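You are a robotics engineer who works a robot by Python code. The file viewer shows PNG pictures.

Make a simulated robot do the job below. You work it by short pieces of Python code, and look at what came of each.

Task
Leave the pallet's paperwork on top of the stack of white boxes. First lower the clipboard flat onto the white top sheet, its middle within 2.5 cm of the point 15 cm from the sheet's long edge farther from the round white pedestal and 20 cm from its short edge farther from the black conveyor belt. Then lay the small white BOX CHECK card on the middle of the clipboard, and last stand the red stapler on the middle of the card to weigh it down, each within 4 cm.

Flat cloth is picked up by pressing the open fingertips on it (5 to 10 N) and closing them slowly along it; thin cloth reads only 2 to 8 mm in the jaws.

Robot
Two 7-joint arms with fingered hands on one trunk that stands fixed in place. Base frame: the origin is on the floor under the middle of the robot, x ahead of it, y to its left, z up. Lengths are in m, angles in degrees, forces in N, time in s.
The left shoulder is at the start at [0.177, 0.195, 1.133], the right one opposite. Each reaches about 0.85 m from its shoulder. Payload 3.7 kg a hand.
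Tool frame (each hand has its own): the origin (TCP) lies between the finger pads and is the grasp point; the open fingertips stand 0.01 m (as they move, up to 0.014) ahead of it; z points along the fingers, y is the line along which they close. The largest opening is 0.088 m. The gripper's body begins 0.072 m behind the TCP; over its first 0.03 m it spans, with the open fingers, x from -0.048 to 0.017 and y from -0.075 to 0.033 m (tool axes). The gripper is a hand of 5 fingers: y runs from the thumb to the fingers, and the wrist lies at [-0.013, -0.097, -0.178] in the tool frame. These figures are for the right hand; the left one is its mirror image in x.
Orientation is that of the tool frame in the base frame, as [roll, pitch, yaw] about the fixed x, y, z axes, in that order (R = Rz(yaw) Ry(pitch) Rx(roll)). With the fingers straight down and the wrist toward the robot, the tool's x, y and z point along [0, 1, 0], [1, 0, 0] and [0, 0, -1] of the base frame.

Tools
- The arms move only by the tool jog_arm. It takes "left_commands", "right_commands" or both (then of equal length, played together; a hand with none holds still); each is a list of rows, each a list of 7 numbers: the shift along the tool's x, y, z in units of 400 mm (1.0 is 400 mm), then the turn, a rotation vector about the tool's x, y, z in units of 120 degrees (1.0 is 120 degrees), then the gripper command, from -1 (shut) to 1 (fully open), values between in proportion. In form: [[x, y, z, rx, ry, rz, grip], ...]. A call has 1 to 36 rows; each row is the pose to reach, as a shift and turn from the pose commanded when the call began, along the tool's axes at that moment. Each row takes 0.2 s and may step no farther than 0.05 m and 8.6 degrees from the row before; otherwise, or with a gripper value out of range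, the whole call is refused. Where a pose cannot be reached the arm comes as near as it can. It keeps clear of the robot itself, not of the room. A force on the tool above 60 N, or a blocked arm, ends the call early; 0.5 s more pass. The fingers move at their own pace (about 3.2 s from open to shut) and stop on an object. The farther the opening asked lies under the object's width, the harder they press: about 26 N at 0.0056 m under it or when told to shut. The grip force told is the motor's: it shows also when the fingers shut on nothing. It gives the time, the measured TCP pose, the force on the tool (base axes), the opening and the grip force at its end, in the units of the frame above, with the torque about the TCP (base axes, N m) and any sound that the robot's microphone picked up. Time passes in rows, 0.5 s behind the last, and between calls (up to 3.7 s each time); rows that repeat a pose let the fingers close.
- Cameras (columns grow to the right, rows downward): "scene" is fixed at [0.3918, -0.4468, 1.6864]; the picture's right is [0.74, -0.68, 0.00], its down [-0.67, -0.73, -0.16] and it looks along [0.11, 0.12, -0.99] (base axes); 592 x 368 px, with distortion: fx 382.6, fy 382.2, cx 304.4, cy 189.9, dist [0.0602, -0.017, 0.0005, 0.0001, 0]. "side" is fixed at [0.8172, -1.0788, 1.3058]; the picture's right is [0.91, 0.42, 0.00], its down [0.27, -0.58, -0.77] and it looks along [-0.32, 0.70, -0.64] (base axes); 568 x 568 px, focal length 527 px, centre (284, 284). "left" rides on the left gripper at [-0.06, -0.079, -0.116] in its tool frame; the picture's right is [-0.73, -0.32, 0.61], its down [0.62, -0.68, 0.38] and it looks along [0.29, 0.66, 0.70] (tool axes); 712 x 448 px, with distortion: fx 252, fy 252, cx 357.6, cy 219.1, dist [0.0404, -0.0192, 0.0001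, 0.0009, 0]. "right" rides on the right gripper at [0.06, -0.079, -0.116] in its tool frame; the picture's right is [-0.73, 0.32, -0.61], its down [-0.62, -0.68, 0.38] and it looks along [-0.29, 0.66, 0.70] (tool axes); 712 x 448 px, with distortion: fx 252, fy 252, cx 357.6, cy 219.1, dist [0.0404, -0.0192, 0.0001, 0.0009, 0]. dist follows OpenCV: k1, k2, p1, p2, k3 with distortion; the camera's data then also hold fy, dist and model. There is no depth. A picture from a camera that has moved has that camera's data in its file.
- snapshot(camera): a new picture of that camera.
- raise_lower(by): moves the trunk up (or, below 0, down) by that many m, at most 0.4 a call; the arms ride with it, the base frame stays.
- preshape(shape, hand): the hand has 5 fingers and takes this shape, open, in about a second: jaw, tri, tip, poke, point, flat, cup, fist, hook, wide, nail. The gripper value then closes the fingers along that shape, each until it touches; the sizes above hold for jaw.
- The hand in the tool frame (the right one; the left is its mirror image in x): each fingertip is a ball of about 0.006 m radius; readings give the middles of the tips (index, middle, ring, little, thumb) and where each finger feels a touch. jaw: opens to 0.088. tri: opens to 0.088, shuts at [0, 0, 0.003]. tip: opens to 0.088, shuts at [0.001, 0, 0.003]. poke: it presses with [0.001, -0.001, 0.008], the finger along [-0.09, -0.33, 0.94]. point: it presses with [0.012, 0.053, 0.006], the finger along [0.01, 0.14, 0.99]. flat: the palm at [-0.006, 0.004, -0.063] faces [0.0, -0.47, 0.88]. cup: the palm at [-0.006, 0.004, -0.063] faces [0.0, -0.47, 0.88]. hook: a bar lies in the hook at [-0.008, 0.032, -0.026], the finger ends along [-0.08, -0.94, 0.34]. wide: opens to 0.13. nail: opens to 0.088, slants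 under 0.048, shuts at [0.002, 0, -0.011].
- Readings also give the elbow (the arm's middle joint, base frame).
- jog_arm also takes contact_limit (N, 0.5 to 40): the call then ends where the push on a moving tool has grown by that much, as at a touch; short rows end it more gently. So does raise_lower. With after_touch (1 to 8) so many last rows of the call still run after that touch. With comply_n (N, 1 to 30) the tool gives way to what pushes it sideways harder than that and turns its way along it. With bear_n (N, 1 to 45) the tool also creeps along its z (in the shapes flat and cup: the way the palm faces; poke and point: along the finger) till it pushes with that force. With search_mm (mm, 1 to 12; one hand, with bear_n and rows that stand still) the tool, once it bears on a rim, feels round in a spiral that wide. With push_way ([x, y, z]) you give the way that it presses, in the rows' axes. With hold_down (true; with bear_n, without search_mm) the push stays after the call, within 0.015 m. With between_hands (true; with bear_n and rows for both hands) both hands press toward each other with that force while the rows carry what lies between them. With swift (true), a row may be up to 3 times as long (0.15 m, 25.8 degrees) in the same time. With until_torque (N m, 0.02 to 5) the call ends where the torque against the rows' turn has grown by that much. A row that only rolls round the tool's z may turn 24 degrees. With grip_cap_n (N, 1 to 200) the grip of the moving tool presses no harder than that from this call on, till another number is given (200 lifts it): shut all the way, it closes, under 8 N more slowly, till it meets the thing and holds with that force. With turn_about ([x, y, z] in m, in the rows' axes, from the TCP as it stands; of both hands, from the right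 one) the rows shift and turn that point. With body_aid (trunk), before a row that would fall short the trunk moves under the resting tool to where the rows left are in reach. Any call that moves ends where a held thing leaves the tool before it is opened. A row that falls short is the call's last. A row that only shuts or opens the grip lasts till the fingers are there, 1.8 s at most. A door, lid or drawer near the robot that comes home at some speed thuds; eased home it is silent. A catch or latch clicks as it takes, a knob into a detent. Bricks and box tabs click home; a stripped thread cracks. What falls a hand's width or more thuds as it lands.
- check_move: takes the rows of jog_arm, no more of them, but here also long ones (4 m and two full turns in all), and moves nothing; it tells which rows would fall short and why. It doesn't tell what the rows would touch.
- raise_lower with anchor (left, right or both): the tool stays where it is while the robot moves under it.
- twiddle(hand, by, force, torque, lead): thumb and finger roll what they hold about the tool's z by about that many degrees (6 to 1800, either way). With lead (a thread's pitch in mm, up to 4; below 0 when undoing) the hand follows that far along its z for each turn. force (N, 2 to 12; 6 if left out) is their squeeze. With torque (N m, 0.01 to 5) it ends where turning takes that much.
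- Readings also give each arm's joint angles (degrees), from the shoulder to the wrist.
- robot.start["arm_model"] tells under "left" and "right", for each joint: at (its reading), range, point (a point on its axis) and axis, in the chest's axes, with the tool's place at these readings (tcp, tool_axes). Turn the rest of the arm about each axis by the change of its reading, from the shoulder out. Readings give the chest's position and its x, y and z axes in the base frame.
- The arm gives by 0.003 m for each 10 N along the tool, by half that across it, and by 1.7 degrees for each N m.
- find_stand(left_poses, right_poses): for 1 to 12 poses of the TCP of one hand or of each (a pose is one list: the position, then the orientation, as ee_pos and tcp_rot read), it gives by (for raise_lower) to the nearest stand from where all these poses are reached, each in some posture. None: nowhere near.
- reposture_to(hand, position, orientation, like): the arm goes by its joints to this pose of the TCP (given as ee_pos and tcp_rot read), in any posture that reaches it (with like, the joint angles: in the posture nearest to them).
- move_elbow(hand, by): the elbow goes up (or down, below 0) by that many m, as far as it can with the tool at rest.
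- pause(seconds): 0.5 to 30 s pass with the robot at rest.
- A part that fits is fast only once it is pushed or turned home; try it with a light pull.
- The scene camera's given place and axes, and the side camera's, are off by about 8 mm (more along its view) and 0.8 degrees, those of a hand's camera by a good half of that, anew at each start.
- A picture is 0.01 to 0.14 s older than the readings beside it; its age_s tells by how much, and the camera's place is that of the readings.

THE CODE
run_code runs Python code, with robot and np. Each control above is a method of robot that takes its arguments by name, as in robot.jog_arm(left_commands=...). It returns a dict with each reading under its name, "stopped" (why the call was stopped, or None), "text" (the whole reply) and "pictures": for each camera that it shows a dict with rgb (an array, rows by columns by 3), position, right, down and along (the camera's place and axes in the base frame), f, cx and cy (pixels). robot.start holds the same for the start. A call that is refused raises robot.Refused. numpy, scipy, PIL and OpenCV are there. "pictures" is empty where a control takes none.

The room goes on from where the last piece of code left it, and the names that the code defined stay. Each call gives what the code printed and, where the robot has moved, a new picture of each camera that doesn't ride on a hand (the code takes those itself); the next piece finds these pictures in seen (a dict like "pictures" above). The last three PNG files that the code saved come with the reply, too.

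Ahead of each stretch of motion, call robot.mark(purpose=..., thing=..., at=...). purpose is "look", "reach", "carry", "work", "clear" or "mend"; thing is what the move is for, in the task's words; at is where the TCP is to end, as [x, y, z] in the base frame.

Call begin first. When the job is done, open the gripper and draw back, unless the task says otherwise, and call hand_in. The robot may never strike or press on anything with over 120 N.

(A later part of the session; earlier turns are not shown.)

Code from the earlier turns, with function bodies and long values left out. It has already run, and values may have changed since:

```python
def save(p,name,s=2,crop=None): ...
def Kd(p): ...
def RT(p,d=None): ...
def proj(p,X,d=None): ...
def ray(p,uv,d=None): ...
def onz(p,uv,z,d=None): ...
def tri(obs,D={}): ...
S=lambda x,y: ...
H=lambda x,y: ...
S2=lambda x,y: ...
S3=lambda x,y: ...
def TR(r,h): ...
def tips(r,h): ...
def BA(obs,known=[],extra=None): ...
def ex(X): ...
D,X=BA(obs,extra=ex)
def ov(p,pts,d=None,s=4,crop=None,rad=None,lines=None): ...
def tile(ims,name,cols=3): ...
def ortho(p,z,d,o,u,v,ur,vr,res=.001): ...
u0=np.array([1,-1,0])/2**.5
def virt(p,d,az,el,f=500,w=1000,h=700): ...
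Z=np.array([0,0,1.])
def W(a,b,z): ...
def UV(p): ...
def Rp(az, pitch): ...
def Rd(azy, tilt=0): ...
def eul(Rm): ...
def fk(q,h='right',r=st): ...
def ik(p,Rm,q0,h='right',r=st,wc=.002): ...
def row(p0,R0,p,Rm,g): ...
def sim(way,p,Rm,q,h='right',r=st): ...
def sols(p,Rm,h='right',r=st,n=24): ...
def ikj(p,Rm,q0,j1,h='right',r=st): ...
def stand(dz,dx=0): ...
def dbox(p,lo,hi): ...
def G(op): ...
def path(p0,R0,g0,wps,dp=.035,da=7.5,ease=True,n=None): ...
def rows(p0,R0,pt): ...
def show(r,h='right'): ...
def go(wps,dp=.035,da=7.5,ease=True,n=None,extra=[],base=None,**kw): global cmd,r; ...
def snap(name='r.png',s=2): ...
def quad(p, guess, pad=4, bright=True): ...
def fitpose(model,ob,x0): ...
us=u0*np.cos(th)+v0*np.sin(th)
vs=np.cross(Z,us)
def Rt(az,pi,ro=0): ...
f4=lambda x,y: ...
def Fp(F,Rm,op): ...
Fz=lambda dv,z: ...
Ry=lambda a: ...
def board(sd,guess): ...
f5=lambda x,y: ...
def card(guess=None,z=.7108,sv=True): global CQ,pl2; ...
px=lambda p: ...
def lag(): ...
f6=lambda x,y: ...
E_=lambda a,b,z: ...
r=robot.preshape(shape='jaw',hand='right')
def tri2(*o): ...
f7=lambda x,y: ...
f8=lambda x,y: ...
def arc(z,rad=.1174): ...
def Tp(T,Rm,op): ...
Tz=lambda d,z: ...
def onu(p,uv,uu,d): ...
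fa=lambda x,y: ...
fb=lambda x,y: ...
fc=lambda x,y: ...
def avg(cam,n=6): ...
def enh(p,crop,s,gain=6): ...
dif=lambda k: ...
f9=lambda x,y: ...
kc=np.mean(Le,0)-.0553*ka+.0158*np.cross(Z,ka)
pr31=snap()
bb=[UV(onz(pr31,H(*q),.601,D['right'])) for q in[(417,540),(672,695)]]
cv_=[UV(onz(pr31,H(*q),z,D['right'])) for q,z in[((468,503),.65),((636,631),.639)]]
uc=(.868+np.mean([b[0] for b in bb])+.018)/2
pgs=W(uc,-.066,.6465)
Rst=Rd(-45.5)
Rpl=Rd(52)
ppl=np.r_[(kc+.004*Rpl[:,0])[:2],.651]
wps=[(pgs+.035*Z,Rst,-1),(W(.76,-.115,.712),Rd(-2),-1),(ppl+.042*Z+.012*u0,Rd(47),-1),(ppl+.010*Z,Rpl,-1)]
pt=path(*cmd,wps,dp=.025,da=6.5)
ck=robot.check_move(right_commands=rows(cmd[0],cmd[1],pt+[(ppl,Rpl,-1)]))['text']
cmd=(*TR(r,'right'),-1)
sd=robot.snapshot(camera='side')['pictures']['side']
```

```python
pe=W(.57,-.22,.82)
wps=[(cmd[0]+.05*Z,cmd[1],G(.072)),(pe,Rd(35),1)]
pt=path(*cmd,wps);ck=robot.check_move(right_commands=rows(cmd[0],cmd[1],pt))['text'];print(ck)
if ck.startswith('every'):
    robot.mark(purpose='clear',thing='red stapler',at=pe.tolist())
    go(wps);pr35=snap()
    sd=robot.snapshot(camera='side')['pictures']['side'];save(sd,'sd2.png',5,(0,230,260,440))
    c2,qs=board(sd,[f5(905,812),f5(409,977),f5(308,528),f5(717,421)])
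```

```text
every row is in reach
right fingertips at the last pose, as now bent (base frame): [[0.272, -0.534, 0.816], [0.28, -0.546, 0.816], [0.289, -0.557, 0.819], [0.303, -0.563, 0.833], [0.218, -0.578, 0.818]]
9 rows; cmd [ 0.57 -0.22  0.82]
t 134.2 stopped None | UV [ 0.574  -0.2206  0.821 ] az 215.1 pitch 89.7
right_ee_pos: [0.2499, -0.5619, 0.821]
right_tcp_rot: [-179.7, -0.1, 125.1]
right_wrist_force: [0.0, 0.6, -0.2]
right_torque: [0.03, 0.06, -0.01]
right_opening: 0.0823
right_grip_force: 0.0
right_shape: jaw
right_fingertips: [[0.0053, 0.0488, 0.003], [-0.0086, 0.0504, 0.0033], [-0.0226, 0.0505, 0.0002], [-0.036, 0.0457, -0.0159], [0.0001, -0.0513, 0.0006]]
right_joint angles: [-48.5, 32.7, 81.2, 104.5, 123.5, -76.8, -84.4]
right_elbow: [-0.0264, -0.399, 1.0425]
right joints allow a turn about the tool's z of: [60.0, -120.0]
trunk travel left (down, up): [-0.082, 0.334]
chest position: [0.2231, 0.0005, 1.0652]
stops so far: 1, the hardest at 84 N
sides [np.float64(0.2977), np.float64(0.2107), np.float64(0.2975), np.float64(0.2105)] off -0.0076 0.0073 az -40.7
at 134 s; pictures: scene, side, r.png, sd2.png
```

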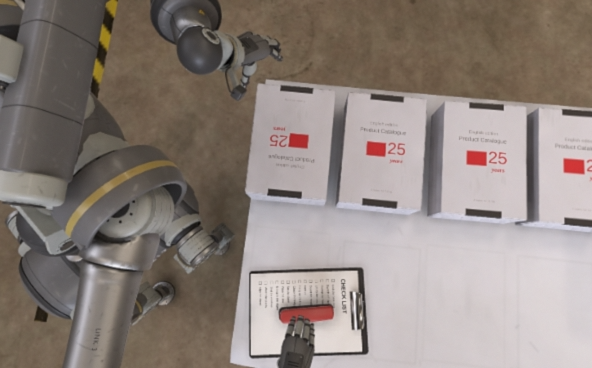

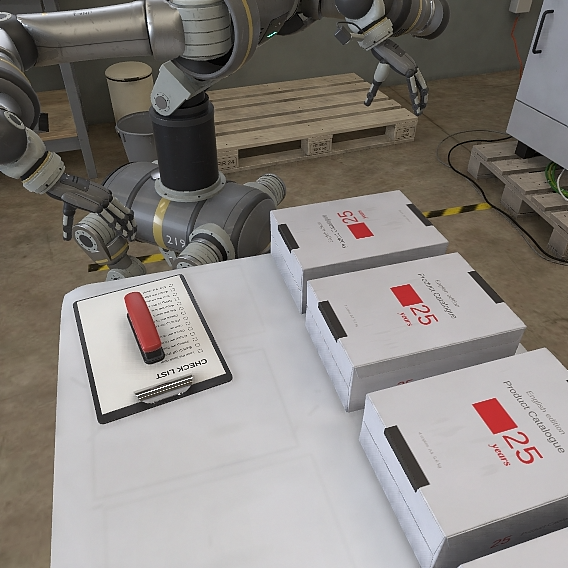

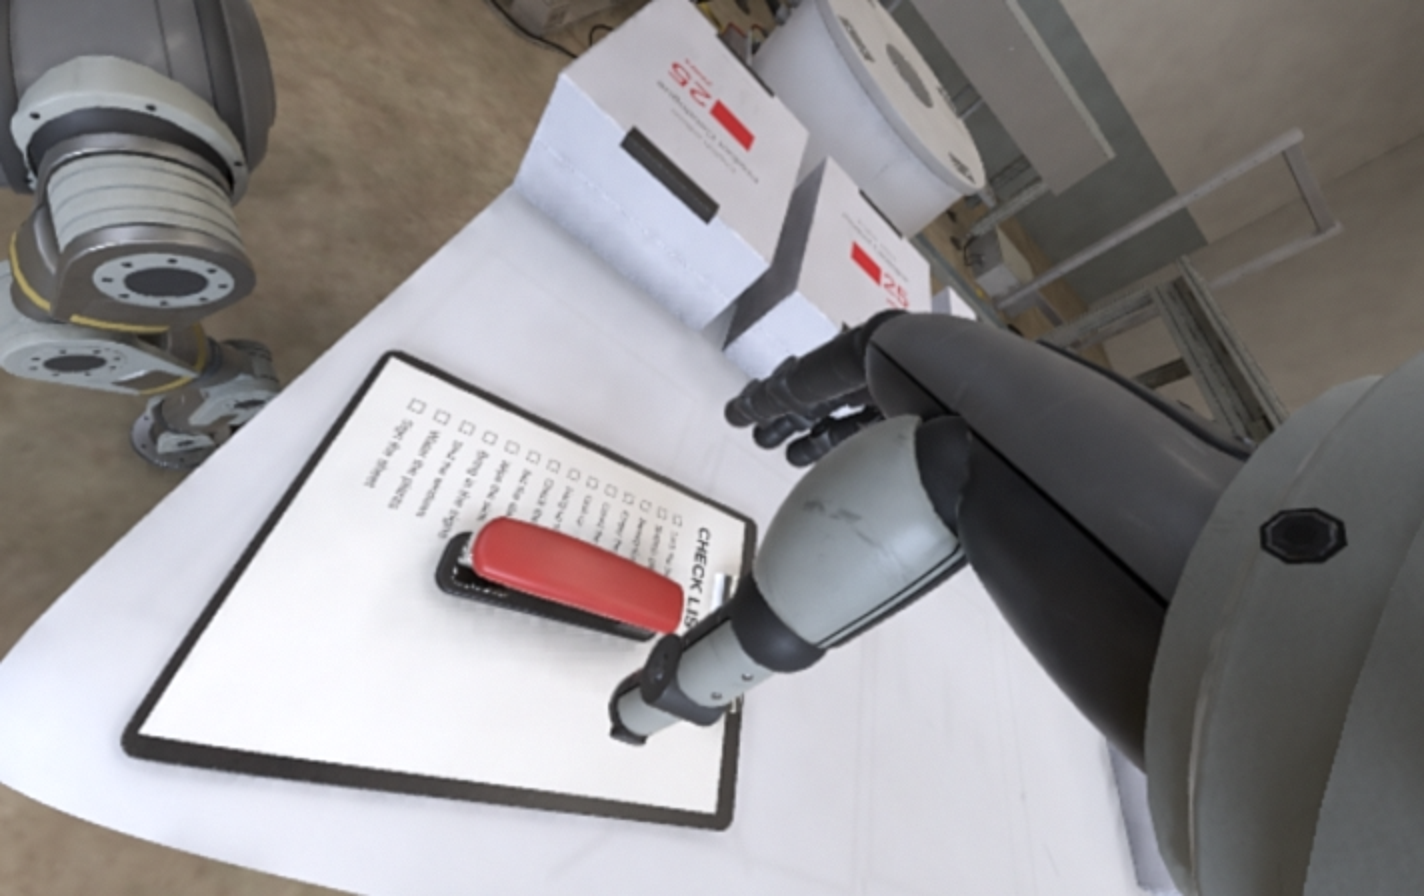

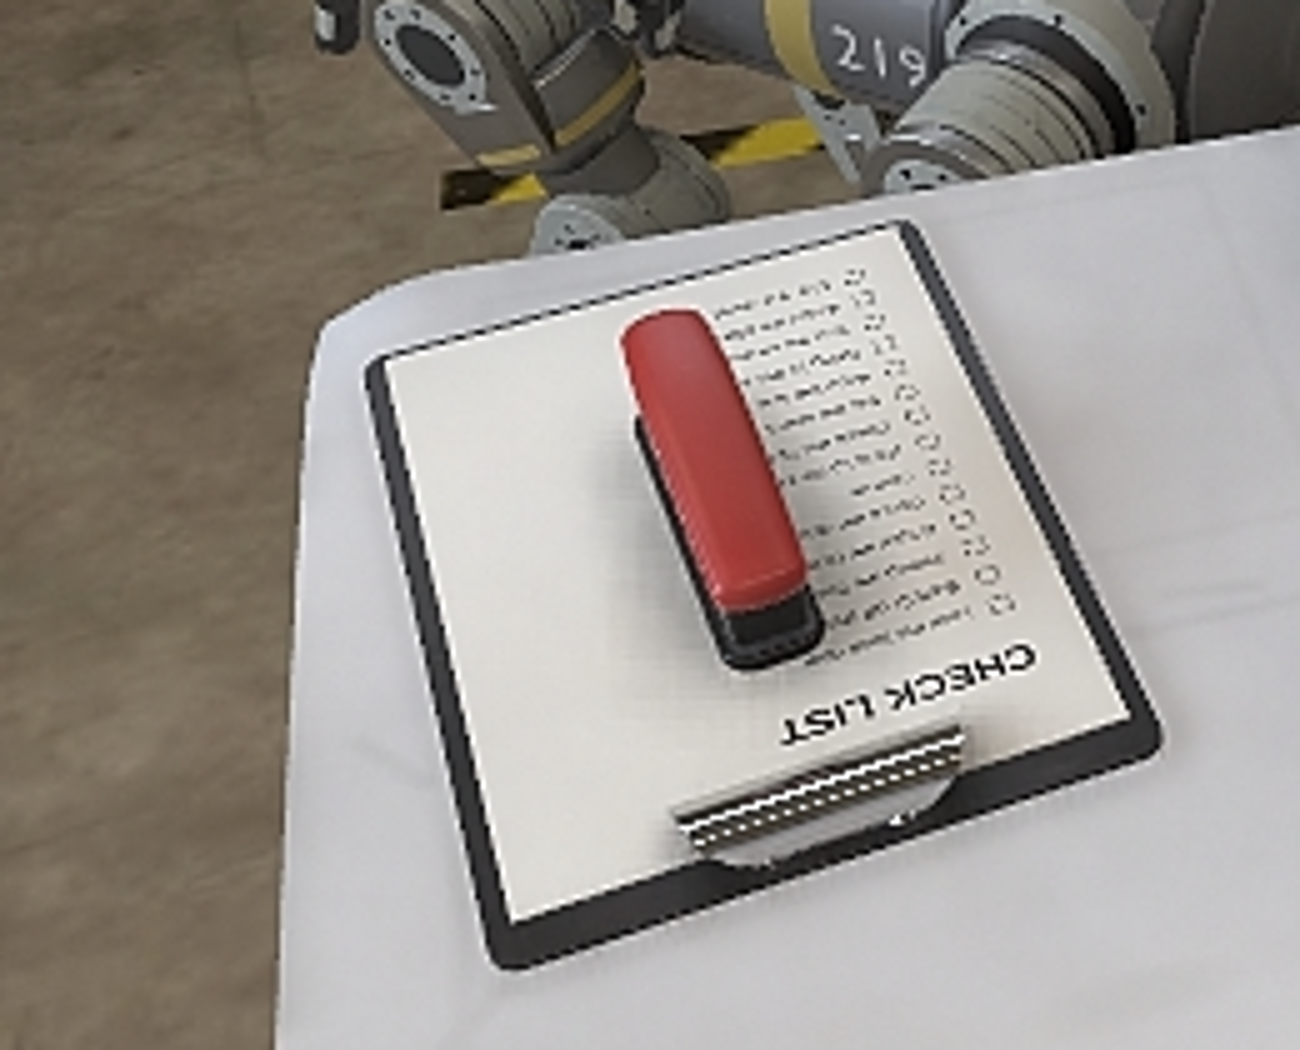

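```python
Y=np.array([onz(pr35,H(*q),.605,D['right']) for q in[(746,523),(719,813),(139,734),(392,357)]]);ey=Y[0]+Y[1]-Y[2]-Y[3];ey/=np.linalg.norm(ey);m=Y.mean(0)+.005*ey
print([round(np.linalg.norm(Y[i]-Y[i-1]),4) for i in range(4)])
print('to short edge',[round((m-onz(pr35,H(*q),.601,D['right']))@us,4) for q in[(510,186),(270,400),(100,557)]])
print('to long edge',[round((m-onz(pr35,H(*q),.601,D['right']))@vs,4) for q in[(360,892),(200,850)]])
s_=onz(pr35,H(583,567),.657,D['right']);print('stapler to board middle',np.linalg.norm((s_-m)[:2]))
```

```text
[np.float64(0.2973), np.float64(0.2092), np.float64(0.3), np.float64(0.2104)]
to short edge [np.float64(0.1939), np.float64(0.1955), np.float64(0.1954)]
to long edge [np.float64(0.1559), np.float64(0.1548)]
stapler to board middle 0.012042073612274115
at 134 s; pictures: none, as the robot has not moved
```

Request:
hand_in()

```text
Handed in.
```

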